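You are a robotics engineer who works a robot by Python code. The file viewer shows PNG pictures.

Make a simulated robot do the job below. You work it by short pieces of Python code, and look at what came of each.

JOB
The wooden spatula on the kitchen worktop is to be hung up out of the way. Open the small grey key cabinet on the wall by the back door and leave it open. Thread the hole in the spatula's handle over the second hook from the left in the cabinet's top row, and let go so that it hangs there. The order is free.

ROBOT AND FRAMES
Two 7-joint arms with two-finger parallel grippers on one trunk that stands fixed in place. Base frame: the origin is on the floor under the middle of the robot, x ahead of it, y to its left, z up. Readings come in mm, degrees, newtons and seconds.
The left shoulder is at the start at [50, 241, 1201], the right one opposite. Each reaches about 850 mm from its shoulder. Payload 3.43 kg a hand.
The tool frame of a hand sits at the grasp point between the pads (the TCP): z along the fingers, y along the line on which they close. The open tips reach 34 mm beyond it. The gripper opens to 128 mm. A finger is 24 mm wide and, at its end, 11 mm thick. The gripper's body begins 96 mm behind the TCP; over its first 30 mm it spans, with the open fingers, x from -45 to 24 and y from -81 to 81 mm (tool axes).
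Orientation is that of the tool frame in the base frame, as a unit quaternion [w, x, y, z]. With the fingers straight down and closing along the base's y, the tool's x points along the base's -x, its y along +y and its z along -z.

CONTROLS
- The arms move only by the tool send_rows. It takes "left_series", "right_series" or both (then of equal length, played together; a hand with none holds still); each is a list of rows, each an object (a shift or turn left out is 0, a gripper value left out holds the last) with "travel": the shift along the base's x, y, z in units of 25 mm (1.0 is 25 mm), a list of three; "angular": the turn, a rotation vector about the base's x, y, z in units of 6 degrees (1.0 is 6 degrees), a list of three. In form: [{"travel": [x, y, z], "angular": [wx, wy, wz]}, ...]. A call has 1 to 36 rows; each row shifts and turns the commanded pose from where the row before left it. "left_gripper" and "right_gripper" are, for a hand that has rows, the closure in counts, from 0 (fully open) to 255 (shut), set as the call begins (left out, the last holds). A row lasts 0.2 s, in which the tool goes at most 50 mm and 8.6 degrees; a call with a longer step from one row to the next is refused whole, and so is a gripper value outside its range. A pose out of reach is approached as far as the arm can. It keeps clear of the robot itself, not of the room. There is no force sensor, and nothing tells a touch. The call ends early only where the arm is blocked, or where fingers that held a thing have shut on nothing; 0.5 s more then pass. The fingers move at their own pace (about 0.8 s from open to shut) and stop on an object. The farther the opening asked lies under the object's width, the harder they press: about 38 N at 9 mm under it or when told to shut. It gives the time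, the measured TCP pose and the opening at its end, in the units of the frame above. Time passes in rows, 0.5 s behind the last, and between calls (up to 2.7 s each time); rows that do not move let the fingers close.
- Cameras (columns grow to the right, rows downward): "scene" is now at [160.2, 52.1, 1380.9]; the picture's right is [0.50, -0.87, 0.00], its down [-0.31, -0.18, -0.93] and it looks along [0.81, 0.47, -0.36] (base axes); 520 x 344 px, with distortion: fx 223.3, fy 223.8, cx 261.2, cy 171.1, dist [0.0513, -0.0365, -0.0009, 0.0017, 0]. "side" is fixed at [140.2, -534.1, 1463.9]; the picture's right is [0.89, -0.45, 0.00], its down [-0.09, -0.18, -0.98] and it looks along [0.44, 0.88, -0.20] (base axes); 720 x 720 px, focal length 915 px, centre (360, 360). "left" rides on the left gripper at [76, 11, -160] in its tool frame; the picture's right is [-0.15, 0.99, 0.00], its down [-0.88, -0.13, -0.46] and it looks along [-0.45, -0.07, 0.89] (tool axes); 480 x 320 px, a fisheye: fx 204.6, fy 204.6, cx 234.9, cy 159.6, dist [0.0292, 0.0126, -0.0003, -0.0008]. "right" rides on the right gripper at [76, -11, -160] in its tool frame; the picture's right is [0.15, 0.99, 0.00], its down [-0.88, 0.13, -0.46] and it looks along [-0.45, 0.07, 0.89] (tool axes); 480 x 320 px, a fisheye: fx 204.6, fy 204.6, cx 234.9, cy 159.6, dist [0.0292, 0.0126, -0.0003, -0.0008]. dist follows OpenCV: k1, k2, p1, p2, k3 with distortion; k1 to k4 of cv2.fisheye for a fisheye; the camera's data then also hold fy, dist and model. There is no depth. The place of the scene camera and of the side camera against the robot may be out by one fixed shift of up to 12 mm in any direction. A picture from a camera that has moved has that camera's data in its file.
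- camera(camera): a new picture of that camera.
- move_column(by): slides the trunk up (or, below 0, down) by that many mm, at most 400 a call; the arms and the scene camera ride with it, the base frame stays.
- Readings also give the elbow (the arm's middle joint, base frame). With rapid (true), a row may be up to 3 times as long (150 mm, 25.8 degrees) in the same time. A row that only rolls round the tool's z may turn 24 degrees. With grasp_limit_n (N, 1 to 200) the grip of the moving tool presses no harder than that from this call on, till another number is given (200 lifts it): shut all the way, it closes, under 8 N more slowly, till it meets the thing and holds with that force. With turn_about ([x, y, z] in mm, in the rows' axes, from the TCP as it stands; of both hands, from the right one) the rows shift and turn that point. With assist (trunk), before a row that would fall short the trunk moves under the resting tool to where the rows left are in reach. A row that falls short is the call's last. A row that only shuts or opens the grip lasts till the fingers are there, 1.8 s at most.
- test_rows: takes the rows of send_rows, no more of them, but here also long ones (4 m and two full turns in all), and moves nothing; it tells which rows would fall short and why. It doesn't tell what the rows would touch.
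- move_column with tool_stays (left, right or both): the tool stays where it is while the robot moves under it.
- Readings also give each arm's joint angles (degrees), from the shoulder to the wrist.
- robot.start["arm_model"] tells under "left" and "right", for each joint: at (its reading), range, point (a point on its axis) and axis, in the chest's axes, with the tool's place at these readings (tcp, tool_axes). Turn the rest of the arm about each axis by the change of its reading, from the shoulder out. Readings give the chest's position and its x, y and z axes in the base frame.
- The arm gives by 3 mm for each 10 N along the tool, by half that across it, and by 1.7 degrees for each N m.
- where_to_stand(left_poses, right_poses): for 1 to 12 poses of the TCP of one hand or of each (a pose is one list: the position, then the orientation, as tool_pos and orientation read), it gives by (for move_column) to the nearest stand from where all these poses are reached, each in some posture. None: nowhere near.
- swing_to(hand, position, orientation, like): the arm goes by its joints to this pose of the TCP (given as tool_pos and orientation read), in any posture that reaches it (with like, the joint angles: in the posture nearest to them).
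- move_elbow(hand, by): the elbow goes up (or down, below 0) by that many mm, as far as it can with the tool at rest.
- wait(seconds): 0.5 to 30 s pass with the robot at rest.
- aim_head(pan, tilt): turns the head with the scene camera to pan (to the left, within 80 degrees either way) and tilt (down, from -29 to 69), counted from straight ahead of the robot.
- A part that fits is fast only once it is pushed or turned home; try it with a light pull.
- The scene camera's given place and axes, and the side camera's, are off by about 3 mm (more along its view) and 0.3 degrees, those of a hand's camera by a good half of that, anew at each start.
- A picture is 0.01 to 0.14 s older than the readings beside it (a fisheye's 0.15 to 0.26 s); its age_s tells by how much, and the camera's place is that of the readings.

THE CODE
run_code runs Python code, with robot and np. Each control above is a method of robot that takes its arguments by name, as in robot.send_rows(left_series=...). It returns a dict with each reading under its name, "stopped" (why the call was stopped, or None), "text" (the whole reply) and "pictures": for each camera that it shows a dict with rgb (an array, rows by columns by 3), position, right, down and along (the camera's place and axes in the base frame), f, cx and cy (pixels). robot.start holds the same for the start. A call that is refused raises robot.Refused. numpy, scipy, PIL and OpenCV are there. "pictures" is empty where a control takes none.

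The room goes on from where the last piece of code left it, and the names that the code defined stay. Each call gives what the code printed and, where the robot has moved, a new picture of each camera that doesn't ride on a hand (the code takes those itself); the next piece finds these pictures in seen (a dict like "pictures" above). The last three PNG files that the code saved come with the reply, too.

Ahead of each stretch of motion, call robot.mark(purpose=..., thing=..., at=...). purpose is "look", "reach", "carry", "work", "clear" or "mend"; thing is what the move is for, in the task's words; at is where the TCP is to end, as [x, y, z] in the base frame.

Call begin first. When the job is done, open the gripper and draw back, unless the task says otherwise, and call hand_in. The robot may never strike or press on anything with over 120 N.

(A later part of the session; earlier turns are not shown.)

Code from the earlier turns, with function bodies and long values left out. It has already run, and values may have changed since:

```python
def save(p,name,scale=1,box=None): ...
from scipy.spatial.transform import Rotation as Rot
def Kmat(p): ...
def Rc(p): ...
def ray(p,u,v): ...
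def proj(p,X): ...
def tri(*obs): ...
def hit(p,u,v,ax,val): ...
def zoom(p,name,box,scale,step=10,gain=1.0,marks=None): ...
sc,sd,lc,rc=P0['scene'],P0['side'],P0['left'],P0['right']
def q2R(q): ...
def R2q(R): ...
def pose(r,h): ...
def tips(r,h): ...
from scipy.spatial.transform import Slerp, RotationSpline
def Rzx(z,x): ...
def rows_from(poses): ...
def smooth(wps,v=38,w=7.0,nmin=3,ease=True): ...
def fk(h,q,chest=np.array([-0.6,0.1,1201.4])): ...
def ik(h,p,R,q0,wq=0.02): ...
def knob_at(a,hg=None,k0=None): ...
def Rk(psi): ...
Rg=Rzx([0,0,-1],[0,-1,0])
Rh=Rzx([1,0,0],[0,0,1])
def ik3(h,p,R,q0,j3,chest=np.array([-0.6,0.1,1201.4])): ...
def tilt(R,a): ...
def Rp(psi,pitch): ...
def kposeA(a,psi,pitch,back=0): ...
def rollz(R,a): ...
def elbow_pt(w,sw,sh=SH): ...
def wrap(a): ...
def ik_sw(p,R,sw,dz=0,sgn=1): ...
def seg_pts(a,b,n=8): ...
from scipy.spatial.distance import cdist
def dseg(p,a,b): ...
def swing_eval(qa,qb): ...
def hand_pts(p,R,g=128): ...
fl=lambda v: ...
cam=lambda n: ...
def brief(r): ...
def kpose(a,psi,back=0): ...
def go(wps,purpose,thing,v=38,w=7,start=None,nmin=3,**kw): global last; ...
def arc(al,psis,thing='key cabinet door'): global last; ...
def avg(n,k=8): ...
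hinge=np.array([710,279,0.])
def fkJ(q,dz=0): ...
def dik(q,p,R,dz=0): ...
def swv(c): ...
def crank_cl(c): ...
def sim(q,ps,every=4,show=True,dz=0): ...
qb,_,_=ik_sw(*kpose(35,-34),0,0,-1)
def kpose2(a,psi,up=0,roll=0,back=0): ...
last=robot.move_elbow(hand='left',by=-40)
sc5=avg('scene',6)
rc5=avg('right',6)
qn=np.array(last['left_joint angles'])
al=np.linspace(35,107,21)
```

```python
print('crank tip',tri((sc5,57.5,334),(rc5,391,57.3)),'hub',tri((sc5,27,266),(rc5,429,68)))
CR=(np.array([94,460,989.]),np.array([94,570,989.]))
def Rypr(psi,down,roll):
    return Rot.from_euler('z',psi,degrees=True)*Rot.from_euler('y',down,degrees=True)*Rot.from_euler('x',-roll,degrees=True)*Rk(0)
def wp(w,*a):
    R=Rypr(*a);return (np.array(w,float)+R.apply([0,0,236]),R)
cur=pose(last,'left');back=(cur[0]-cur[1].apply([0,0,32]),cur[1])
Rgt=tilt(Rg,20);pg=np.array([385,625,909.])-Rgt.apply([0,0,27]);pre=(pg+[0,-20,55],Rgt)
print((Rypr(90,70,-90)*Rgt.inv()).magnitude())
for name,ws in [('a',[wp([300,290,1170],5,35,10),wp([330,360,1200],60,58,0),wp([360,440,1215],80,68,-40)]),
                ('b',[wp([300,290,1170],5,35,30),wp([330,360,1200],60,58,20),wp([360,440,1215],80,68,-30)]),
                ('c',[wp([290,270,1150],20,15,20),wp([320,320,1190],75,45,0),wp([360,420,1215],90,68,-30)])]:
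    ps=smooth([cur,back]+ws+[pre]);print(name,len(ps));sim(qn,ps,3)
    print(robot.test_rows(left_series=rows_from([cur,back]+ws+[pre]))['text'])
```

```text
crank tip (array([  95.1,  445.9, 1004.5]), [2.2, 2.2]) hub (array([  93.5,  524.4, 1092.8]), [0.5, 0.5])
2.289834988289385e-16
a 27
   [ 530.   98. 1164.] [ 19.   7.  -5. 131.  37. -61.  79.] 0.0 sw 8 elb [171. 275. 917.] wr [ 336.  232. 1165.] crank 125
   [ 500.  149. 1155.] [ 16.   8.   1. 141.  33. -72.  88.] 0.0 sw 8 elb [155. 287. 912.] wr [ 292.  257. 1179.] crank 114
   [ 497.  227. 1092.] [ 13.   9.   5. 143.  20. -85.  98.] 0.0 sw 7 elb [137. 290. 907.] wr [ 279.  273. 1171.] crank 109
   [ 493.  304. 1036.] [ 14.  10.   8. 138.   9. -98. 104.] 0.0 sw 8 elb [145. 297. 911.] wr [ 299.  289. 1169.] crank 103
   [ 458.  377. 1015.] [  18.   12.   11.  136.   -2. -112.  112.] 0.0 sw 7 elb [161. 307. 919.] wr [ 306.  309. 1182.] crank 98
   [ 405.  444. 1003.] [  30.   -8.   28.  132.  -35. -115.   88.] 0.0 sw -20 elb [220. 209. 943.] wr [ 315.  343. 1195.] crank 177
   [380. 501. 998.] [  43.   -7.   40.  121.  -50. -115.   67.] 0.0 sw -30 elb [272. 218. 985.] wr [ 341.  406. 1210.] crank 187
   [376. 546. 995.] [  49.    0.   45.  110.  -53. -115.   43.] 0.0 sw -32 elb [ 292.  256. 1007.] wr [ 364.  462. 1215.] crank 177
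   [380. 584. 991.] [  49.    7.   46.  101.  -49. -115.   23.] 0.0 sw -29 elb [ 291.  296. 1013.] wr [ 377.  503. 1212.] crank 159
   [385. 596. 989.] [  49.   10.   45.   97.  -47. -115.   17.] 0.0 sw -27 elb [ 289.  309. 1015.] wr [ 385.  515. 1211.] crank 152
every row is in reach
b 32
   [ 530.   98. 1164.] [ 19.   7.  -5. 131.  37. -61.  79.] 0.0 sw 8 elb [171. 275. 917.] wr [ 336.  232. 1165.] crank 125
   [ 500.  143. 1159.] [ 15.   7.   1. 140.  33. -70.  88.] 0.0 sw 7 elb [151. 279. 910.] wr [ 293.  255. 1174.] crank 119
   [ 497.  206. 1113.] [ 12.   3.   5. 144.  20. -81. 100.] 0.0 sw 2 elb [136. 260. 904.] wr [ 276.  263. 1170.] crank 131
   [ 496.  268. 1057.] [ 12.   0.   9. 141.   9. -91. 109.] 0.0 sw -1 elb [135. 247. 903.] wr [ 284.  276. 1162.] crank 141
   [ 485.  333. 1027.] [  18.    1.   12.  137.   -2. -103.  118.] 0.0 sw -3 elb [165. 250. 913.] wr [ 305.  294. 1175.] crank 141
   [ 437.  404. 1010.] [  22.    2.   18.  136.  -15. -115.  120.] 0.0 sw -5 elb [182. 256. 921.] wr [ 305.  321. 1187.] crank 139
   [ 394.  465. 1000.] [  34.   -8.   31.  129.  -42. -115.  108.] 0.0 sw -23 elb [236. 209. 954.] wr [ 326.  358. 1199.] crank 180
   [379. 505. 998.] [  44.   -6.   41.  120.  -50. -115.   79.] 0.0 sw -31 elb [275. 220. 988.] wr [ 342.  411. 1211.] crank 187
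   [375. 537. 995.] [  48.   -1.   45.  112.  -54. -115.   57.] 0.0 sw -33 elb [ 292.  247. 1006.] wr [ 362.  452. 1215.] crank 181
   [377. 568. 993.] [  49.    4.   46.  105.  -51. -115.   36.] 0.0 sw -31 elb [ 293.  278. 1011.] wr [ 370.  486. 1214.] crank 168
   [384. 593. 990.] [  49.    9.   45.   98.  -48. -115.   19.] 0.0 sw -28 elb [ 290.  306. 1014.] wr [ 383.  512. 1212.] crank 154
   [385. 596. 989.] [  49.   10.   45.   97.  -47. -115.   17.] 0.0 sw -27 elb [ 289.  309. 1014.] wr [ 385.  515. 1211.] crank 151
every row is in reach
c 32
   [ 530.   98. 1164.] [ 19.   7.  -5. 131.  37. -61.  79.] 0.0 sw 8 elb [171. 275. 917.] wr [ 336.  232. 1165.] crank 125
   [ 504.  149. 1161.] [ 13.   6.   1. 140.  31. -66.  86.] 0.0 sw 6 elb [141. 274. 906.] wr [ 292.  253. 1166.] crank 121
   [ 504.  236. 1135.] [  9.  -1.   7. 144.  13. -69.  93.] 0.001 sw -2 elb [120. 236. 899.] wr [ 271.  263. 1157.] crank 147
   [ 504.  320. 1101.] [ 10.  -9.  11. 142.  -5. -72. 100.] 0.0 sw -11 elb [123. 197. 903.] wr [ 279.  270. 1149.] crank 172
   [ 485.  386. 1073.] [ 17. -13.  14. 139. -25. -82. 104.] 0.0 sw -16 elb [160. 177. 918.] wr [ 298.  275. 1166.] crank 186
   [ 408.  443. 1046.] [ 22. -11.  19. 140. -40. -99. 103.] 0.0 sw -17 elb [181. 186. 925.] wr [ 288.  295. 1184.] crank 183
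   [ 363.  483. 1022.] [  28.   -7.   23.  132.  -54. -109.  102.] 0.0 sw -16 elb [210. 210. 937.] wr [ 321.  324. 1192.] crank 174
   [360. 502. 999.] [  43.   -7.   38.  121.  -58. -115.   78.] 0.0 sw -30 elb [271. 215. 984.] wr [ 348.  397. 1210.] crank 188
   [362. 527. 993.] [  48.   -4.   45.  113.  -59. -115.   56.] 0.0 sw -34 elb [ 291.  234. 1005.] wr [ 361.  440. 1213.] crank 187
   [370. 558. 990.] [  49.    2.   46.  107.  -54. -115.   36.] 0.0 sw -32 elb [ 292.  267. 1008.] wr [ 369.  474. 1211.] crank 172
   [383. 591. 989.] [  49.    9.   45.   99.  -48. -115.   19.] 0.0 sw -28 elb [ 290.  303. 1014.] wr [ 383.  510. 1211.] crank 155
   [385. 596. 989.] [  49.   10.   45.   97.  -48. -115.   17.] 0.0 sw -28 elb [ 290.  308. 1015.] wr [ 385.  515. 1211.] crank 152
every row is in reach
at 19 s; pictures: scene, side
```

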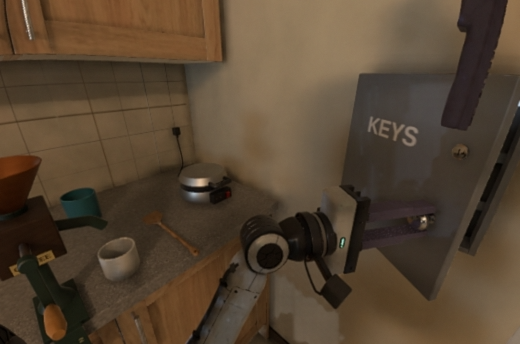

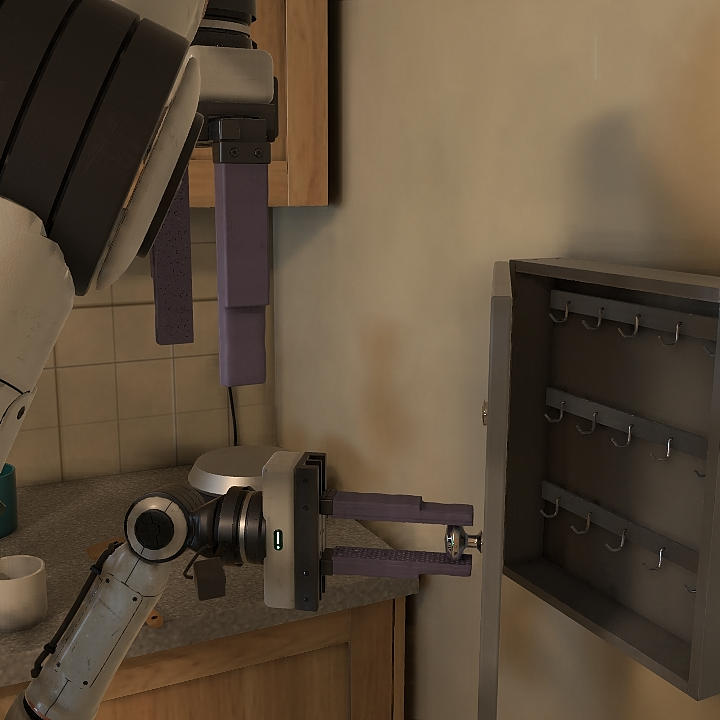

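```python
CR=(np.array([95,455,1002.]),np.array([95,570,1002.]))
def hang_pose(Hp,lean,tl,d,roll=0,yaw=0):
    R=Rot.from_euler('z',yaw,degrees=True)*Rot.from_euler('y',lean,degrees=True)*Rot.from_euler('x',roll,degrees=True)*tilt(Rh,tl)
    hl=np.array([d*np.cos(np.radians(tl)),0,27-d*np.sin(np.radians(tl))])
    return np.array(Hp,float)-R.apply(hl),R
for tl,d in ((12,100),(20,100)):
    Rgt=tilt(Rg,tl);pg=np.array([385,535+d,909.])-Rgt.apply([0,0,27]);pre=(pg+[0,-20,50],Rgt)
    w1=[cur,back,wp([310,290,1160],15,28,15),wp([345,360,1190],65,58,-5),pre,(pg,Rgt)]
    print('tl',tl);q=sim(qn,smooth(w1),5)
    w2=[(pg,Rgt),(pg+[0,-25,40],Rgt),wp([385,400,1185],82,68,-60),wp([365,290,1130],40,62,25),wp([330,220,1020],0,50,80)]
    q=sim(q,smooth(w2),4)
    w3=[w2[-1],hang_pose([690,184,1250],30,tl,d,6),hang_pose([752,184,1324],30,tl,d,6),hang_pose([769,184,1311],12,tl,d,2)]
    q=sim(q,smooth(w3),3)
    print(robot.test_rows(left_series=rows_from(w1+w2[1:]+w3[1:]))['text'])
```

```text
tl 12
   [ 530.   98. 1164.] [ 19.   7.  -5. 131.  37. -61.  79.] 0.0 sw 8 elb [171. 275. 917.] wr [ 336.  232. 1165.] crank 119
   [ 506.  204. 1134.] [ 14.   5.   4. 143.  21. -76.  94.] 0.0 sw 4 elb [142. 272. 906.] wr [ 281.  265. 1172.] crank 118
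   [ 511.  340. 1051.] [ 15.   2.  10. 136.  -3. -88. 106.] 0.0 sw -1 elb [148. 257. 907.] wr [ 308.  289. 1160.] crank 129
   [421. 441. 998.] [  23.    2.   20.  132.  -24. -115.  103.] 0.0 sw -6 elb [187. 258. 923.] wr [ 320.  333. 1182.] crank 134
   [390. 525. 988.] [  44.   -2.   44.  116.  -44. -115.   57.] 0.0 sw -30 elb [275. 243. 987.] wr [ 347.  439. 1204.] crank 166
   [385. 599. 986.] [  56.   10.   52.   93.  -51. -115.   17.] 0.0 sw -37 elb [ 308.  311. 1043.] wr [ 378.  546. 1216.] crank 154
   [385. 629. 935.] [  53.   13.   57.   85.  -46. -108.   15.] 0.0 sw -36 elb [ 294.  328. 1030.] wr [ 385.  580. 1166.] crank 139
   [385. 629. 935.] [  53.   13.   57.   85.  -46. -108.   15.] 0.0 sw -36 elb [ 294.  328. 1030.] wr [ 385.  580. 1166.] crank 139
   [391. 532. 971.] [  50.   -4.   48.  107.  -55. -112.   29.] 0.0 sw -37 elb [ 297.  236. 1013.] wr [ 381.  460. 1196.] crank 179
   [417. 432. 953.] [  45.  -23.   44.  119.  -56. -105.   63.] 0.0 sw -44 elb [ 265.  133. 1005.] wr [ 375.  357. 1173.] crank 209
   [451. 357. 920.] [  24.  -23.   25.  123.  -37. -102.  112.] 0.0 sw -31 elb [186. 128. 946.] wr [ 364.  289. 1128.] crank 202
   [479. 233. 848.] [  1. -23.  12. 122. -12. -80. 147.] 0.0 sw -27 elb [ 77. 124. 915.] wr [ 333.  228. 1033.] crank 201
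   [482. 220. 839.] [ -1. -23.  10. 121. -11. -77. 150.] 0.0 sw -27 elb [ 66. 123. 914.] wr [ 330.  220. 1020.] crank 202
   [482. 220. 839.] [ -1. -23.  10. 121. -11. -77. 150.] 0.0 sw -27 elb [ 66. 123. 914.] wr [ 330.  220. 1020.] crank 202
   [501. 210. 925.] [  9. -23.   6. 126. -16. -90. 153.] 0.0 sw -25 elb [117. 122. 922.] wr [ 343.  209. 1100.] crank 201
   [ 543.  200. 1038.] [  31.  -23.    5.  122.  -22. -104.  156.] 0.0 sw -22 elb [214. 122. 966.] wr [ 378.  197. 1206.] crank 206
   [ 597.  194. 1143.] [  52.  -22.    7.  108.  -25. -109.  159.] 0.0 sw -20 elb [ 291.  128. 1041.] wr [ 424.  190. 1304.] crank 215
   [ 668.  194. 1248.] [  76.  -18.   12.   81.  -24. -105.  165.] 0.0 sw -18 elb [ 342.  150. 1149.] wr [ 493.  189. 1406.] crank 221
   [ 719.  189. 1235.] [ 67. -19.  13.  84. -20. -83. 168.] 0.0 sw -20 elb [ 328.  143. 1103.] wr [ 508.  187. 1340.] crank 219
   [ 724.  187. 1224.] [ 64. -20.  12.  85. -19. -79. 168.] 0.0 sw -20 elb [ 322.  141. 1089.] wr [ 508.  186. 1320.] crank 218
left hand would fall short: row 8, 9 (row 8: the arm would meet the robot's body; short by 80.0 mm and 28.0 degrees; another posture of the arm reaches the last pose; with assist the robot looks for a place from which the rows are in reach)
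tl 20
   [ 530.   98. 1164.] [ 19.   7.  -5. 131.  37. -61.  79.] 0.0 sw 8 elb [171. 275. 917.] wr [ 336.  232. 1165.] crank 119
   [ 506.  204. 1134.] [ 14.   5.   4. 143.  22. -76.  94.] 0.0 sw 4 elb [142. 272. 906.] wr [ 281.  265. 1172.] crank 118
   [ 511.  340. 1051.] [ 15.   2.  10. 136.  -3. -88. 106.] 0.0 sw -1 elb [148. 257. 907.] wr [ 307.  289. 1160.] crank 129
   [422. 441. 998.] [  22.    2.   20.  132.  -23. -115.  104.] 0.0 sw -6 elb [186. 260. 923.] wr [ 320.  333. 1182.] crank 132
   [391. 523. 988.] [  40.   -1.   40.  117.  -43. -115.   61.] 0.0 sw -25 elb [263. 247. 975.] wr [ 351.  426. 1200.] crank 160
   [385. 595. 985.] [  48.   10.   45.   99.  -45. -115.   23.] 0.0 sw -26 elb [ 284.  310. 1008.] wr [ 380.  514. 1207.] crank 139
   [385. 626. 934.] [  44.   12.   49.   91.  -40. -107.   21.] 0.0 sw -25 elb [267. 321. 994.] wr [ 385.  545. 1156.] crank 124
   [385. 626. 934.] [  44.   12.   49.   91.  -40. -107.   21.] 0.0 sw -25 elb [267. 321. 994.] wr [ 385.  545. 1156.] crank 124
   [391. 526. 970.] [  44.   -2.   42.  109.  -50. -115.   35.] 0.0 sw -29 elb [276. 246. 989.] wr [ 383.  442. 1190.] crank 165
   [418. 430. 952.] [  42.  -21.   41.  119.  -53. -108.   67.] 0.0 sw -40 elb [259. 144. 992.] wr [ 375.  355. 1172.] crank 204
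   [452. 355. 919.] [  24.  -23.   25.  123.  -37. -102.  112.] 0.0 sw -31 elb [185. 128. 946.] wr [ 363.  288. 1127.] crank 202
   [479. 233. 848.] [  1. -23.  11. 122. -12. -80. 147.] 0.0 sw -27 elb [ 76. 124. 915.] wr [ 333.  228. 1033.] crank 201
   [482. 220. 839.] [ -1. -23.  10. 121. -11. -77. 150.] 0.0 sw -27 elb [ 66. 124. 914.] wr [ 330.  220. 1020.] crank 202
   [482. 220. 839.] [ -1. -23.  10. 121. -11. -77. 150.] 0.0 sw -27 elb [ 66. 124. 914.] wr [ 330.  220. 1020.] crank 202
   [501. 210. 925.] [ 11. -23.   6. 125. -17. -92. 153.] 0.0 sw -25 elb [125. 122. 925.] wr [ 349.  208. 1106.] crank 201
   [ 544.  200. 1039.] [  35.  -23.    5.  119.  -25. -109.  156.] 0.0 sw -22 elb [229. 122. 977.] wr [ 392.  195. 1219.] crank 207
   [ 599.  194. 1144.] [  58.  -21.    9.  101.  -27. -114.  160.] 0.0 sw -19 elb [ 307.  131. 1065.] wr [ 447.  187. 1325.] crank 217
   [ 670.  193. 1250.] [  83.  -17.   14.   69.  -25. -108.  167.] 0.0 sw -18 elb [ 349.  157. 1184.] wr [ 519.  185. 1431.] crank 221
   [ 721.  188. 1238.] [ 74. -18.  14.  75. -22. -89. 169.] 0.0 sw -20 elb [ 340.  149. 1139.] wr [ 527.  185. 1372.] crank 221
   [ 725.  187. 1228.] [ 71. -19.  14.  77. -22. -86. 169.] 0.0 sw -21 elb [ 335.  145. 1123.] wr [ 525.  184. 1353.] crank 220
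left hand would fall short: row 8, 9, 10 (row 8: the arm would meet the robot's body; short by 72.0 mm and 25.0 degrees; another posture of the arm reaches the last pose; with assist the robot looks for a place from which the rows are in reach)
at 19 s; pictures: scene, side
```

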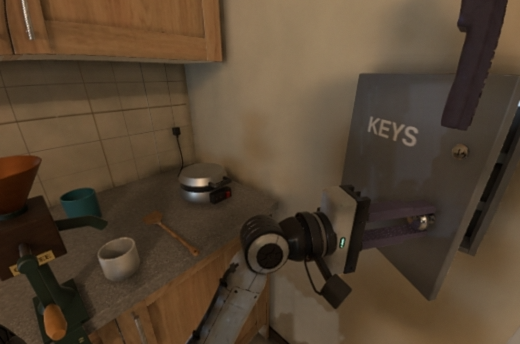

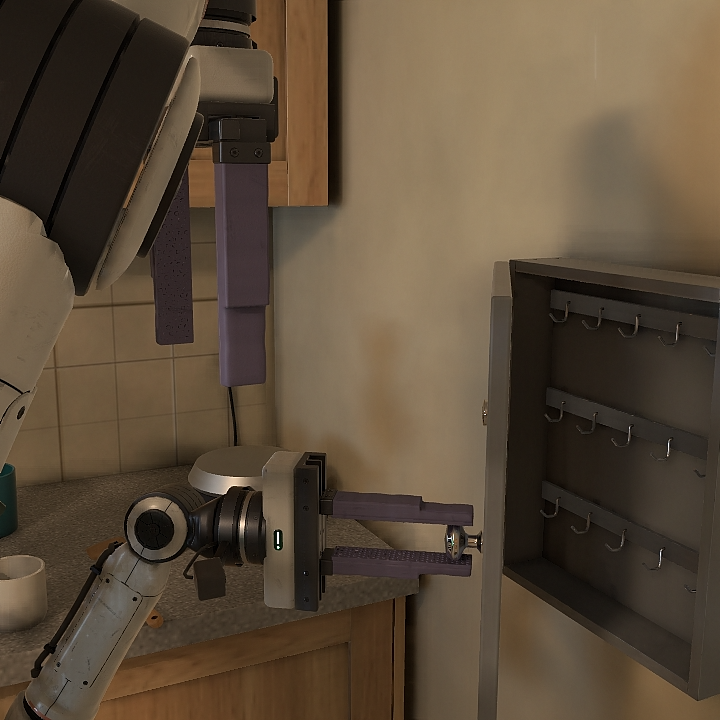

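```python
def door_un(th):
    t=np.radians(th);return np.array([-np.sin(t),-np.cos(t),0]),np.array([-np.cos(t),np.sin(t),0])
def push_pose(th,phi,gap=0,rho=262,z=1240,pitch=25):
    u,n=door_un(th);f=np.radians(phi);c,s_=np.cos(np.radians(pitch)),np.sin(np.radians(pitch))
    R=Rzx([np.cos(f)*c,np.sin(f)*c,-s_],[-np.sin(f),np.cos(f),0])
    cs=R.apply([[x,y,34] for x in(-12,12) for y in(-11,11)]);k=cs[np.argmax(cs@n)];tip=R.apply([0,0,34])
    p=hinge+rho*u-(15+gap)*n-tip-n*((k-tip)@n);p[2]=z
    return p,R
curR=pose(last,'right');ppre=push_pose(35,85,12)
viaR=(np.array([545,-62,1275.]),Slerp([0,1],Rot.concatenate([curR[1],ppre[1]]))(0.85))
chainR=[curR,viaR,ppre]+[push_pose(t,np.interp(t,[35,110],[85,62])) for t in(45,60,75,90,100,110)]
print(robot.test_rows(right_series=rows_from(chainR))['text'])
q=np.array(last['right_joint angles'])
for a,b in zip(chainR[:-1],chainR[1:]):
    for p,R in smooth([a,b],ease=False)[1:]: q,e=ik('right',p,R,q)
    print(b[0].round(),q.round(),round(e,1),fk('right',q)[2][3].round(),fk('right',q)[2][5].round())
def door_d(P,th):
    u,n=door_un(th);D=np.atleast_2d(P)-hinge
    a=np.stack([np.abs(D@u-149)-149,np.abs(D@n+7.5)-7.5,np.abs(D[:,2]-1199)-179],1)
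    return np.linalg.norm(np.maximum(a,0),axis=1)+np.minimum(a.max(1),0)
tl=16;Rgt=tilt(Rg,tl);pg=np.array([385,630,909.])-Rgt.apply([0,0,27]);pre=(pg+[0,-20,50],Rgt)
wL=[cur,back,wp([310,290,1160],15,28,15),wp([345,360,1190],65,58,-5),pre]
psL=smooth(wL,40,7);psR=smooth([curR,viaR,ppre],22,5);print(len(psL),len(psR))
print('door clearance L',[int(door_d(hand_pts(*a,60),35).min()) for a in psL]);print('R',[int(door_d(hand_pts(*a,0),35).min()) for a in psR])
psR+= [psR[-1]]*(len(psL)-len(psR))
print('hands',[int(cdist(hand_pts(*a,60),hand_pts(*b)).min()) for a,b in zip(psL,psR)])
sim(qn,psL,3)
print(robot.test_rows(left_series=rows_from(psL),right_series=rows_from(psR))['text'])
```

```text
right hand would fall short: row 7, 8 (row 7: the arm would meet the other arm; short by 10.0 mm and 1.0 degrees; another posture of the arm reaches the last pose; with assist the robot looks for a place from which the rows are in reach)
[ 545.  -62. 1275.] [ 119.   35. -100.   70.  -27.   69. -144.] 0.0 [ 282. -404. 1327.] [ 530. -255. 1409.]
[ 590.   11. 1240.] [ 108.   27.  -96.   63.  -23.   58. -150.] 0.0 [ 322. -362. 1288.] [ 571. -202. 1340.]
[ 540.   44. 1240.] [ 113.   31. -100.   82.  -26.   43. -140.] 0.0 [ 304. -385. 1307.] [ 510. -168. 1340.]
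[ 490.   95. 1240.] [ 123.   28. -108.   97.  -29.   26. -126.] 0.0 [ 289. -372. 1350.] [ 443. -114. 1340.]
[ 454.  157. 1240.] [ 135.   17. -117.  102.  -27.   10. -114.] 0.0 [ 270. -314. 1408.] [ 391.  -47. 1340.]
[ 437.  227. 1240.] [ 144.    1. -121.   98.  -20.    1. -104.] 0.0 [ 240. -228. 1446.] [ 357.   28. 1340.]
[ 435.  274. 1240.] [ 148.  -10. -123.   91.  -15.   -0.  -99.] 0.0 [ 220. -170. 1451.] [ 345.   80. 1340.]
[ 442.  321. 1240.] [ 150.  -21. -126.   80.  -10.    2.  -95.] 0.0 [ 203. -115. 1440.] [ 342.  133. 1340.]
27 21
door clearance L [9, 26, 45, 57, 71, 86, 101, 118, 134, 151, 167, 189, 208, 220, 235, 247, 249, 257, 269, 281, 293, 305, 317, 329, 341, 349, 353]
R [215, 208, 191, 171, 152, 136, 123, 109, 96, 84, 75, 66, 59, 54, 53, 50, 39, 24, 17, 13, 11]
hands [154, 151, 151, 161, 181, 193, 208, 225, 242, 252, 260, 270, 287, 307, 329, 347, 353, 356, 361, 367, 376, 390, 403, 416, 429, 439, 443]
   [ 530.   98. 1164.] [ 19.   7.  -5. 131.  37. -61.  79.] 0.0 sw 8 elb [171. 275. 917.] wr [ 336.  232. 1165.] crank 119
   [ 504.  152. 1158.] [ 15.   7.   1. 140.  32. -69.  87.] 0.0 sw 7 elb [150. 281. 910.] wr [ 293.  256. 1173.] crank 113
   [ 508.  239. 1114.] [ 12.   5.   6. 142.  16. -79.  97.] 0.0 sw 3 elb [136. 268. 904.] wr [ 280.  272. 1168.] crank 120
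   [ 511.  322. 1061.] [ 13.   3.  10. 138.   1. -86. 104.] 0.0 sw 0 elb [140. 259. 905.] wr [ 299.  287. 1159.] crank 128
   [ 485.  389. 1025.] [  19.    4.   13.  133.  -11. -101.  109.] 0.0 sw -1 elb [170. 265. 916.] wr [ 321.  305. 1172.] crank 126
   [414. 448. 996.] [  25.   -1.   22.  131.  -28. -115.   99.] 0.0 sw -10 elb [196. 245. 927.] wr [ 322.  338. 1183.] crank 145
   [394. 500. 988.] [  37.   -4.   36.  121.  -42. -115.   75.] 0.0 sw -23 elb [250. 233. 964.] wr [ 345.  398. 1196.] crank 163
   [388. 547. 986.] [  46.    1.   46.  111.  -45. -115.   45.] 0.0 sw -30 elb [282. 262. 996.] wr [ 355.  465. 1205.] crank 160
   [385. 589. 985.] [  51.    8.   49.   98.  -48. -115.   22.] 0.0 sw -32 elb [ 296.  301. 1022.] wr [ 376.  521. 1211.] crank 150
   [385. 603. 985.] [  53.   11.   49.   93.  -48. -115.   15.] 0.0 sw -31 elb [ 298.  316. 1029.] wr [ 385.  538. 1212.] crank 146
every row is in reach
at 19 s; pictures: scene, side
```

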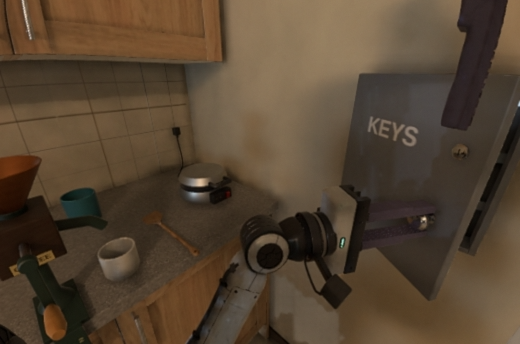

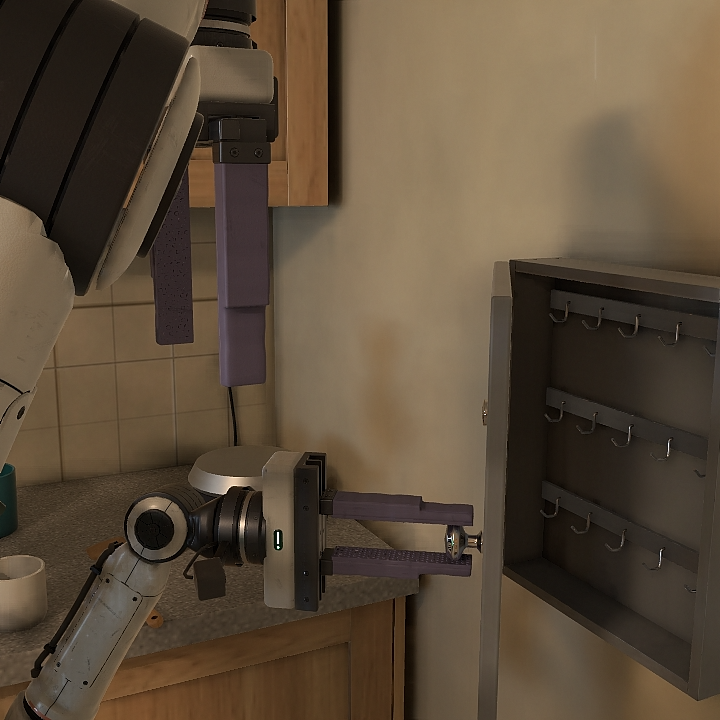

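```python
robot.mark(purpose='clear',thing='knob of the key cabinet door',at=fl(back[0]))
last=robot.send_rows(left_series=[{'travel':[0,0,0]}],left_gripper=140);brief(last)
robot.mark(purpose='reach',thing='wooden spatula (left hand), edge of the cabinet door (right hand)',at=fl(pre[0]))
wL1=[pose(last,'left'),back,wp([310,290,1160],15,28,15),wp([348,400,1196],71,62,-25)]
psL=smooth(wL1,42,7.2);psR=smooth([pose(last,'right'),viaR,ppre],25,6)
n=max(len(psL),len(psR));psL+=[psL[-1]]*(n-len(psL));psR+=[psR[-1]]*(n-len(psR))
sim(last['left_joint angles'],psL,30);t=robot.test_rows(left_series=rows_from(psL),right_series=rows_from(psR))['text'];print(n,t)
if t.startswith('every'):
    last=robot.send_rows(left_series=rows_from(psL),right_series=rows_from(psR),right_gripper=255);print(last['text'])
    r6=last;l6=avg('left',5);zoom(l6,'a.png',(0,0,480,320),3,20,1.4)
    rr6=avg('right',3);zoom(rr6,'b.png',(0,0,480,320),3,20,1.4)
```

```text
stopped None t 19.7 pos [ 531.2  100.1 1164.2] q [0.334, -0.331, 0.625, -0.624] z [ 0.83  -0.558  0.001] gap 57.3 j [19.3, 6.4, -5.2, 131.3, 36.0, -60.8, 79.4] elb [171.3, 275.1, 920.0] chest [0.4, -0.3, 1200.4]
   [ 531.  100. 1164.] [ 19.   6.  -5. 131.  36. -61.  79.] 0.0 sw 8 elb [170. 274. 917.] wr [ 335.  232. 1164.] crank 120
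   [384. 505. 988.] [  38.   -4.   36.  120.  -46. -115.   69.] 0.0 sw -24 elb [253. 232. 966.] wr [ 348.  400. 1196.] crank 164
18 every row is in reach
t: 23.6
left_tool_pos: [384.3, 504.3, 988.7]
left_orientation: [-0.241, 0.901, -0.361, -0.012]
left_finger_gap: 57.3
left_joint angles: [39.1, -5.1, 37.3, 120.4, -47.4, -114.1, 68.2]
left_elbow: [257.5, 224.6, 972.0]
right_tool_pos: [587.9, 11.7, 1240.1]
right_orientation: [0.022, 0.035, 0.842, 0.537]
right_finger_gap: 0.0
right_joint angles: [107.6, 26.9, -95.1, 63.5, -24.7, 58.3, -149.8]
right_elbow: [325.4, -361.5, 1283.9]
left joints allow a turn about the tool's z of: [240.0, -70.0]
right joints allow a turn about the tool's z of: [350.0, -30.0]
trunk travel left (down, up): [-372.0, 29.0]
chest position: [0.7, -0.3, 1199.9]
chest axes: [[1.0, 0.0, -0.0002], [0.0, 1.0, 0.0001], [0.0002, -0.0001, 1.0]]
head pan, tilt: [42.0, 23.9]
at 24 s; pictures: scene, side, a.png, b.png
```

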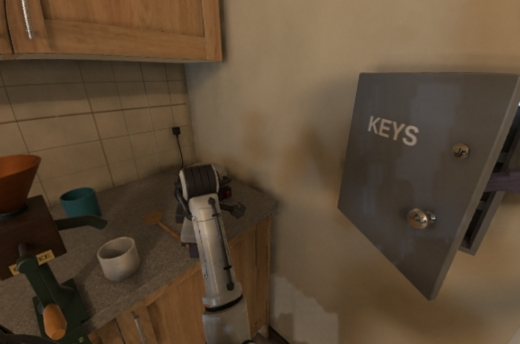

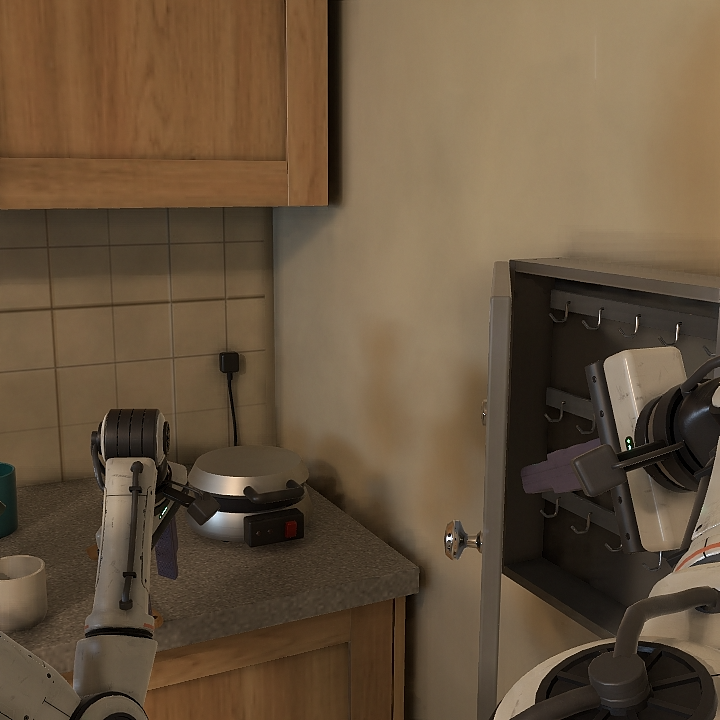

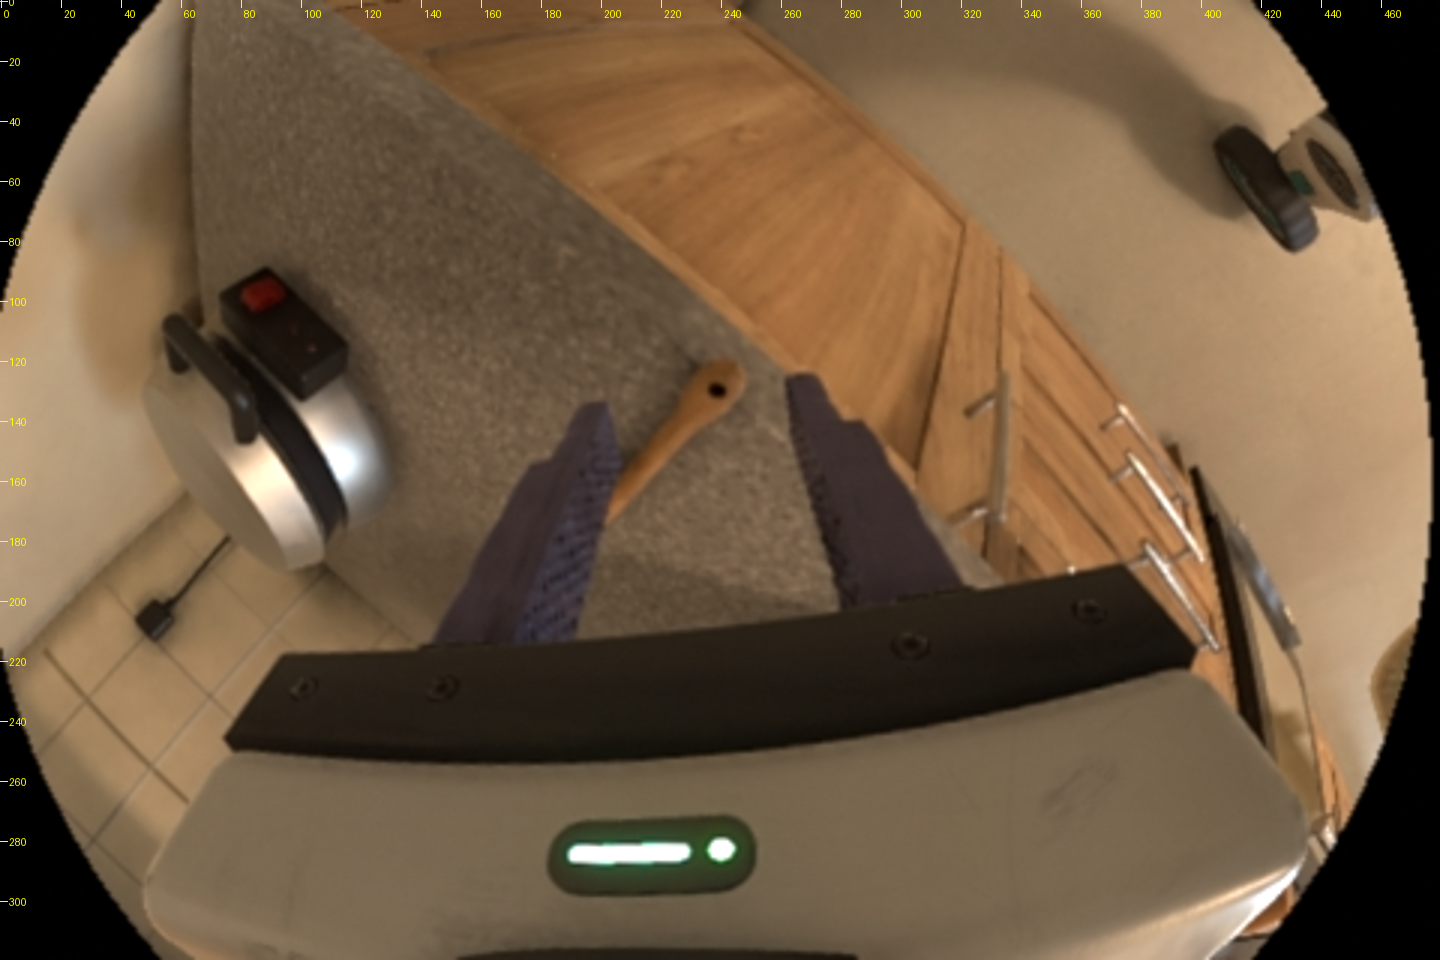

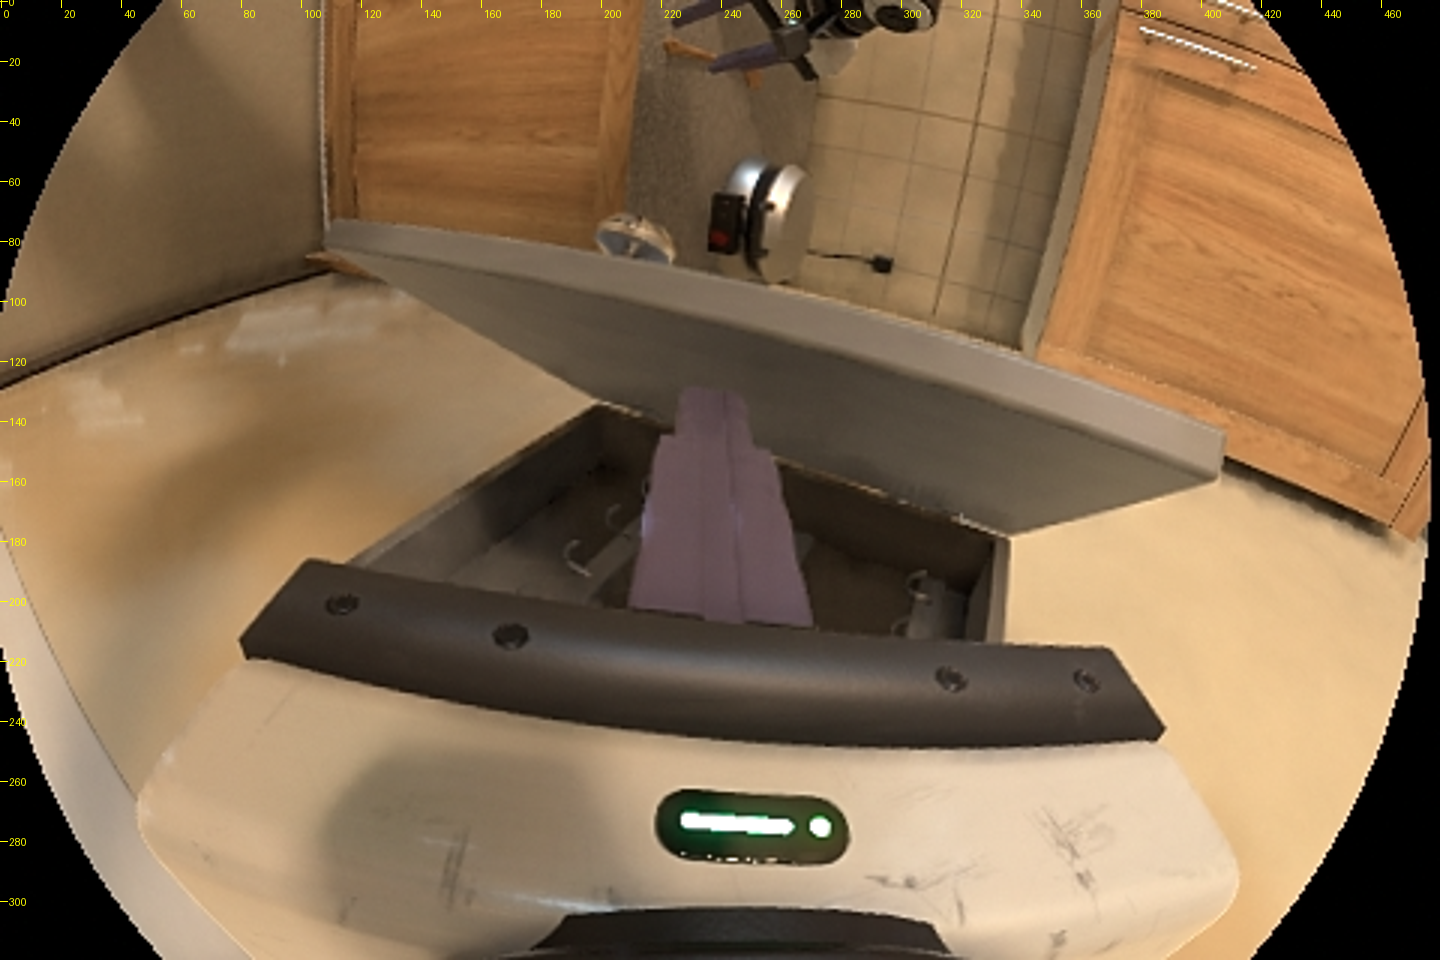

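```python
import time
def boxd(P,lo,hi):
    lo=np.array(lo,float);hi=np.array(hi,float);a=np.abs(P-(lo+hi)/2)-(hi-lo)/2
    return np.linalg.norm(np.maximum(a,0),axis=1)+np.minimum(a.max(1),0)
def env_d(P,th,table=True):
    ds=[door_d(P,th),np.linalg.norm(P-knob_at(th),axis=1)-20,boxd(P,[188,598,900],[278,688,990]),boxd(P,[78,440,980],[112,600,1110]),boxd(P,[20,560,900],[175,720,1230]),boxd(P,[140,625,1035],[230,660,1100]),boxd(P,[520,690,900],[740,920,1030]),boxd(P,[788,-900,0],[900,1200,2000]),boxd(P,[726,-20,1018],[790,281,1034])]
    if table: ds.append(boxd(P,[-500,540,0],[790,1200,902]))
    return np.min(ds,0)
HP=np.array([[x,y,z] for x in(-12,12) for y in(-22,22) for z in(30,-30)]+[[x,y,z] for x in(-45,24) for y in(-68,-25,25,68) for z in(-96,-140)]+[[x,11+y,z] for x in (60,95) for y in(-18,18) for z in(-150,-195)],float)
def spat_pts(tl,d):
    a=np.array([np.cos(np.radians(tl)),0,-np.sin(np.radians(tl))]);G=np.array([0,0,27.])
    return np.array([G+a*(d+14),G-a*(150-d),G-a*(220-d)]+[G-a*(L-d)+[0,y,0] for L in(250,295) for y in(-32,32)])
def evalpath(q,wps,th,tl,d,verbose=False):
    ps=smooth(wps,45,8,ease=False);o=sim(q,ps,show=False);SP=spat_pts(tl,d);cost=0;out=[]
    for i,((p,R),(qq,e,c)) in enumerate(zip(ps,o)):
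        h=env_d(p+R.apply(HP),th).min();sp=env_d(p+R.apply(SP),th).min()-8
        arm=min((env_d(np.vstack([seg_pts(c[3],c[5],7),seg_pts(c[5],p-R.apply([0,0,140]),3)]),th)-np.array([60,50,48,45,45,48,56,56,45,40])).min(),999)
        tor=boxd(c[3][None],[-200,-130,500],[100,130,1300])[0]-65
        cost+=max(0,28-h)**2+max(0,25-sp)**2+max(0,25-arm)**2+max(0,15-tor)**2+(e*3000)**2+4*max(0,-20.5-qq[1])**2+4*max(0,qq[3]-141)**2+4*max(0,qq[6]-170)**2
        if verbose: print(np.round(p),qq.round(),round(e,3),'elb',c[3].round(),'wr',c[5].round(),'cl',round(h),round(sp),round(arm),round(tor))
    L=sum(np.hypot(np.linalg.norm(a[0]-b[0])/45,np.degrees((a[1]*b[1].inv()).magnitude())/8) for a,b in zip(wps[:-1],wps[1:]))
    return cost+20*L
def mk(x,st,en): return [st]+[wp(x[i:i+3],*x[i+3:i+6]) for i in range(0,len(x),6)]+[en]
def cem(x0,fun,T=25,sg=1.0,seed=0):
    rng=np.random.default_rng(seed);x=np.array(x0,float);sd_=np.tile([15,15,15,6,4,7],len(x)//6)*sg;best=fun(x);t0=time.time();k=1.0
    while time.time()-t0<T:
        y=x+k*sd_*rng.normal(size=len(x))*(rng.random(len(x))<0.35);c=fun(y)
        if c<best: x,best=y,c;k=min(k*1.3,2)
        else: k=max(k*0.96,0.15)
    return x,best
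qg=sim(last['left_joint angles'],smooth([pose(last,'left'),pre,(pg,Rgt),(pg+[0,-20,40],Rgt)]),show=False)[-1][0]
st=(pg+[0,-20,40],Rgt);en=hang_pose([700,184,1270],28,16,95,6)
x0=[335,440,1190,90,68,-70, 320,330,1170,70,52,0, 370,220,1190,15,42,70];sol={}
for th in (108,92):
    x,b=cem(x0,lambda x:evalpath(qg,mk(x,st,en),th,16,95));sol[th]=x;print(th,round(b),x.round());evalpath(qg,mk(x,st,en),th,16,95,True)
```

```text
108 948 [ 305.  445. 1225.   85.   48.  -83.  295.  262. 1186.   66.   51.  -51.
  411.  171. 1187.    8.   46.   33.]
[385. 603. 975.] [  51.   11.   49.   94.  -47. -114.   16.] 0.0 elb [ 294.  314. 1023.] wr [ 385.  538. 1202.] cl 41 39 55 202
[ 362.  603. 1002.] [  49.   10.   47.  103.  -49. -115.   13.] 0.0 elb [ 287.  309. 1012.] wr [ 358.  514. 1221.] cl 62 65 65 194
[ 341.  603. 1026.] [  46.   10.   45.  111.  -49. -115.   10.] 0.0 elb [ 280.  306. 1002.] wr [ 334.  491. 1233.] cl 43 60 77 187
[ 327.  603. 1043.] [  44.    9.   43.  117.  -50. -113.    9.] 0.0 elb [271. 302. 991.] wr [ 316.  469. 1237.] cl 35 60 87 177
[ 320.  603. 1051.] [  40.    7.   41.  122.  -50. -109.   11.] 0.0 elb [258. 292. 977.] wr [ 306.  449. 1229.] cl 36 67 88 162
[ 321.  596. 1049.] [  39.    5.   42.  124.  -49. -108.   13.] 0.0 elb [257. 283. 973.] wr [ 300.  441. 1225.] cl 35 66 89 154
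[ 324.  571. 1041.] [  38.    1.   41.  128.  -50. -109.   16.] 0.0 elb [255. 260. 968.] wr [ 296.  419. 1220.] cl 39 60 83 137
[ 330.  532. 1030.] [  36.   -5.   38.  133.  -52. -109.   20.] 0.0 elb [246. 224. 960.] wr [ 294.  384. 1210.] cl 54 51 75 108
[ 337.  487. 1019.] [  33.  -13.   32.  137.  -55. -107.   27.] 0.0 elb [229. 182. 954.] wr [ 293.  343. 1200.] cl 48 43 74 74
[ 345.  443. 1009.] [  29.  -20.   26.  139.  -59. -105.   34.] 0.0 elb [207. 141. 953.] wr [ 293.  302. 1191.] cl 31 28 68 43
[ 355.  406. 1004.] [  24.  -23.   18.  140.  -61. -106.   43.] 0.0 elb [184. 126. 946.] wr [ 294.  268. 1187.] cl 29 27 68 19
[ 367.  376. 1004.] [  23.  -23.   12.  140.  -59. -110.   51.] 0.0 elb [180. 124. 945.] wr [ 297.  250. 1191.] cl 40 24 71 15
[ 388.  344. 1005.] [  23.  -23.    8.  138.  -57. -113.   61.] 0.0 elb [181. 123. 946.] wr [ 307.  233. 1196.] cl 29 58 74 16
[ 415.  312. 1005.] [  24.  -23.    5.  134.  -54. -114.   71.] 0.0 elb [185. 122. 948.] wr [ 322.  215. 1199.] cl 27 34 80 20
[ 446.  281. 1007.] [  25.  -23.    2.  130.  -49. -114.   82.] 0.0 elb [191. 121. 952.] wr [ 341.  198. 1201.] cl 39 35 91 26
[ 478.  252. 1008.] [  27.  -23.    0.  125.  -44. -112.   92.] 0.0 elb [198. 120. 956.] wr [ 361.  183. 1201.] cl 53 45 103 33
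[ 509.  228. 1010.] [  29.  -23.   -0.  121.  -39. -109.  101.] 0.0 elb [205. 120. 961.] wr [ 380.  171. 1199.] cl 61 58 111 40
[ 538.  209. 1012.] [  30.  -23.   -0.  117.  -35. -105.  109.] 0.0 elb [210. 120. 964.] wr [ 396.  165. 1196.] cl 65 67 116 45
[ 561.  197. 1015.] [  31.  -23.    1.  114.  -31. -100.  114.] 0.0 elb [213. 120. 966.] wr [ 407.  165. 1191.] cl 64 74 115 48
[ 577.  194. 1018.] [ 31. -23.   3. 113. -27. -96. 119.] 0.0 elb [215. 121. 967.] wr [ 414.  171. 1187.] cl 59 76 110 50
[ 589.  194. 1028.] [ 34. -23.   4. 110. -27. -97. 125.] 0.0 elb [228. 121. 976.] wr [ 426.  173. 1197.] cl 54 73 105 63
[ 601.  193. 1045.] [ 38. -23.   6. 108. -27. -98. 131.] 0.0 elb [244. 122. 990.] wr [ 437.  176. 1214.] cl 51 67 100 79
[ 612.  193. 1069.] [ 43. -23.   7. 105. -27. -99. 136.] 0.0 elb [ 262.  122. 1007.] wr [ 447.  178. 1237.] cl 48 63 96 97
[ 621.  193. 1099.] [  49.  -23.    9.  102.  -27. -101.  142.] 0.0 elb [ 280.  123. 1029.] wr [ 455.  180. 1266.] cl 47 48 92 115
[ 629.  193. 1132.] [  55.  -23.   10.   99.  -28. -104.  148.] 0.0 elb [ 297.  123. 1054.] wr [ 461.  183. 1298.] cl 48 33 88 132
[ 634.  193. 1168.] [  62.  -23.   12.   96.  -28. -106.  154.] 0.0 elb [ 312.  124. 1082.] wr [ 465.  185. 1333.] cl 49 36 86 147
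[ 636.  193. 1205.] [  68.  -23.   14.   92.  -29. -108.  160.] 0.0 elb [ 324.  124. 1112.] wr [ 466.  186. 1369.] cl 45 51 84 159
92 3449 [ 396.  399. 1218.  102.   43.  -85.  302.  268. 1183.   64.   45.  -38.
  370.  135. 1193.   -5.   42.   41.]
[385. 603. 975.] [  51.   11.   49.   94.  -47. -114.   16.] 0.0 elb [ 294.  314. 1023.] wr [ 385.  538. 1202.] cl 41 39 61 202
[ 377.  601. 1001.] [  50.   10.   45.   99.  -51. -114.   18.] 0.0 elb [ 293.  308. 1019.] wr [ 381.  513. 1220.] cl 67 65 61 197
[ 370.  596. 1023.] [  49.    8.   41.  103.  -55. -114.   20.] 0.0 elb [ 291.  300. 1013.] wr [ 380.  486. 1232.] cl 68 76 62 190
[ 364.  589. 1040.] [  47.    7.   37.  106.  -59. -113.   23.] 0.0 elb [ 286.  291. 1006.] wr [ 382.  458. 1236.] cl 67 79 62 181
[ 361.  579. 1052.] [  45.    5.   33.  109.  -63. -111.   28.] 0.0 elb [280. 280. 996.] wr [ 387.  431. 1233.] cl 69 84 57 169
[ 359.  569. 1057.] [  42.    3.   29.  110.  -67. -109.   33.] 0.0 elb [270. 269. 983.] wr [ 394.  404. 1221.] cl 62 65 42 154
[ 360.  553. 1054.] [  40.    0.   29.  115.  -66. -108.   36.] 0.0 elb [265. 253. 977.] wr [ 379.  387. 1221.] cl 54 51 44 141
[ 362.  527. 1045.] [  38.   -4.   28.  122.  -63. -108.   39.] 0.0 elb [255. 228. 968.] wr [ 359.  364. 1215.] cl 42 42 35 118
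[ 365.  493. 1033.] [  34.  -10.   26.  128.  -61. -106.   44.] 0.0 elb [238. 195. 958.] wr [ 339.  334. 1205.] cl 24 30 29 87
[ 369.  457. 1022.] [  30.  -16.   23.  134.  -60. -104.   50.] 0.0 elb [214. 161. 950.] wr [ 321.  301. 1193.] cl 23 30 36 53
[ 374.  423. 1017.] [  24.  -22.   18.  138.  -59. -100.   56.] 0.0 elb [187. 130. 946.] wr [ 304.  271. 1184.] cl 32 30 50 22
[ 382.  388. 1017.] [  23.  -23.   13.  140.  -58. -105.   62.] 0.0 elb [182. 124. 945.] wr [ 298.  252. 1191.] cl 23 20 42 17
[ 395.  348. 1018.] [  23.  -23.    7.  139.  -56. -110.   69.] 0.0 elb [179. 122. 945.] wr [ 299.  230. 1198.] cl 10 20 34 14
[ 413.  305. 1019.] [  22.  -23.    1.  138.  -53. -113.   78.] 0.0 elb [177. 120. 945.] wr [ 305.  205. 1204.] cl 0 50 29 12
[ 434.  261. 1021.] [  22.  -23.   -4.  135.  -49. -115.   89.] 0.001 elb [177. 119. 946.] wr [ 314.  180. 1206.] cl 5 36 39 12
[ 457.  218. 1022.] [  23.  -23.   -9.  131.  -44. -115.   99.] 0.0 elb [180. 117. 948.] wr [ 325.  157. 1208.] cl 12 26 58 15
[ 480.  181. 1025.] [  24.  -23.  -11.  128.  -39. -113.  108.] 0.0 elb [183. 117. 950.] wr [ 337.  138. 1208.] cl 39 45 80 18
[ 503.  150. 1027.] [  25.  -23.  -12.  124.  -33. -109.  116.] 0.0 elb [187. 116. 952.] wr [ 349.  126. 1205.] cl 59 61 98 22
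[ 524.  129. 1030.] [  25.  -23.  -11.  122.  -27. -105.  121.] 0.0 elb [189. 117. 953.] wr [ 360.  124. 1200.] cl 70 70 103 24
[ 542.  120. 1034.] [  25.  -23.   -9.  121.  -22. -100.  123.] 0.0 elb [190. 117. 953.] wr [ 369.  133. 1194.] cl 68 80 92 25
[ 557.  121. 1041.] [ 28. -23.  -7. 118. -21. -99. 130.] 0.0 elb [202. 118. 960.] wr [ 383.  132. 1200.] cl 65 84 89 37
[ 572.  123. 1056.] [  33.  -23.   -6.  114.  -22. -100.  137.] 0.0 elb [221. 118. 973.] wr [ 398.  131. 1215.] cl 63 81 88 56
[ 586.  127. 1078.] [  38.  -23.   -4.  111.  -23. -102.  143.] 0.0 elb [242. 119. 990.] wr [ 412.  132. 1238.] cl 60 71 86 77
[ 600.  135. 1106.] [  45.  -23.   -2.  107.  -23. -104.  149.] 0.0 elb [ 265.  120. 1013.] wr [ 426.  137. 1266.] cl 53 56 80 100
[ 613.  148. 1137.] [  52.  -23.    2.  103.  -24. -106.  154.] 0.0 elb [ 287.  121. 1041.] wr [ 440.  147. 1298.] cl 43 40 70 122
[ 625.  167. 1171.] [  59.  -22.    6.   98.  -25. -107.  158.] 0.0 elb [ 308.  125. 1073.] wr [ 453.  163. 1333.] cl 28 28 54 143
[ 636.  193. 1205.] [  67.  -20.   11.   92.  -26. -109.  162.] 0.0 elb [ 327.  136. 1107.] wr [ 466.  186. 1369.] cl 7 15 30 162
at 24 s; pictures: none, as the robot has not moved
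```

```python
print(tri((l6,238.7+2,129.3),(lc,337.4+.7,74.8),(sd,153.8+2,617-2),(rc,370,139.8)))
pg=np.array([386,630,909.])-Rgt.apply([0,0,27]);pre=(pg+[0,-14,48],Rgt)
phi=lambda t:np.interp(t,[35,110],[85,62])
ths=[35.5,38,42,47,52.5,58,63.5,69,74.5,79.5,84,87.5,90,91.3]
psR=[pose(last,'right')]+[push_pose(t,phi(t)) for t in ths]
psL=smooth([pose(last,'left'),pre],30,5.5);psL+=[psL[-1]]*(len(psR)-len(psL))
t=robot.test_rows(left_series=rows_from(psL),right_series=rows_from(psR))['text'];print(len(psL),t)
if t.startswith('every'):
    robot.mark(purpose='work',thing='key cabinet door (right hand pushes it open; left hand reaches for the spatula)',at=fl(psR[-1][0]))
    last=robot.send_rows(left_series=rows_from(psL),right_series=rows_from(psR));print(last['text']);print('aim',psR[-1][0].round(1),pre[0].round(1))
    r7=last;l7=avg('left',6);zoom(l7,'a.png',(170,50,310,220),7,10,1.5)
    rr7=avg('right',3);zoom(rr7,'b.png',(0,0,480,320),2,20,1.4)
```

```text
(array([388.9, 534.4, 922. ]), [1.0, 2.2, 1.1, 2.1])
15 every row is in reach
t: 26.9
left_tool_pos: [385.9, 608.3, 983.4]
left_orientation: [0.099, -0.699, 0.701, 0.097]
left_finger_gap: 57.3
left_joint angles: [64.3, 3.9, 61.4, 92.4, -63.8, -102.5, 6.7]
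left_elbow: [333.9, 280.4, 1073.4]
right_tool_pos: [436.6, 232.9, 1239.9]
right_orientation: [0.104, 0.164, 0.828, 0.525]
right_finger_gap: 0.0
right_joint angles: [144.8, -0.7, -121.7, 97.0, -25.1, 1.1, -97.0]
right_elbow: [235.4, -219.4, 1446.5]
left joints allow a turn about the tool's z of: [180.0, -170.0]
right joints allow a turn about the tool's z of: [360.0, -210.0]
trunk travel left (down, up): [-372.0, 29.0]
chest position: [-0.5, -0.0, 1200.2]
chest axes: [[1.0, 0.0, -0.0001], [0.0, 1.0, 0.0001], [0.0001, -0.0001, 1.0]]
head pan, tilt: [42.0, 23.9]
aim [ 435.9  232.8 1240. ] [386.  608.6 983. ]
at 27 s; pictures: scene, side, a.png, b.png
```

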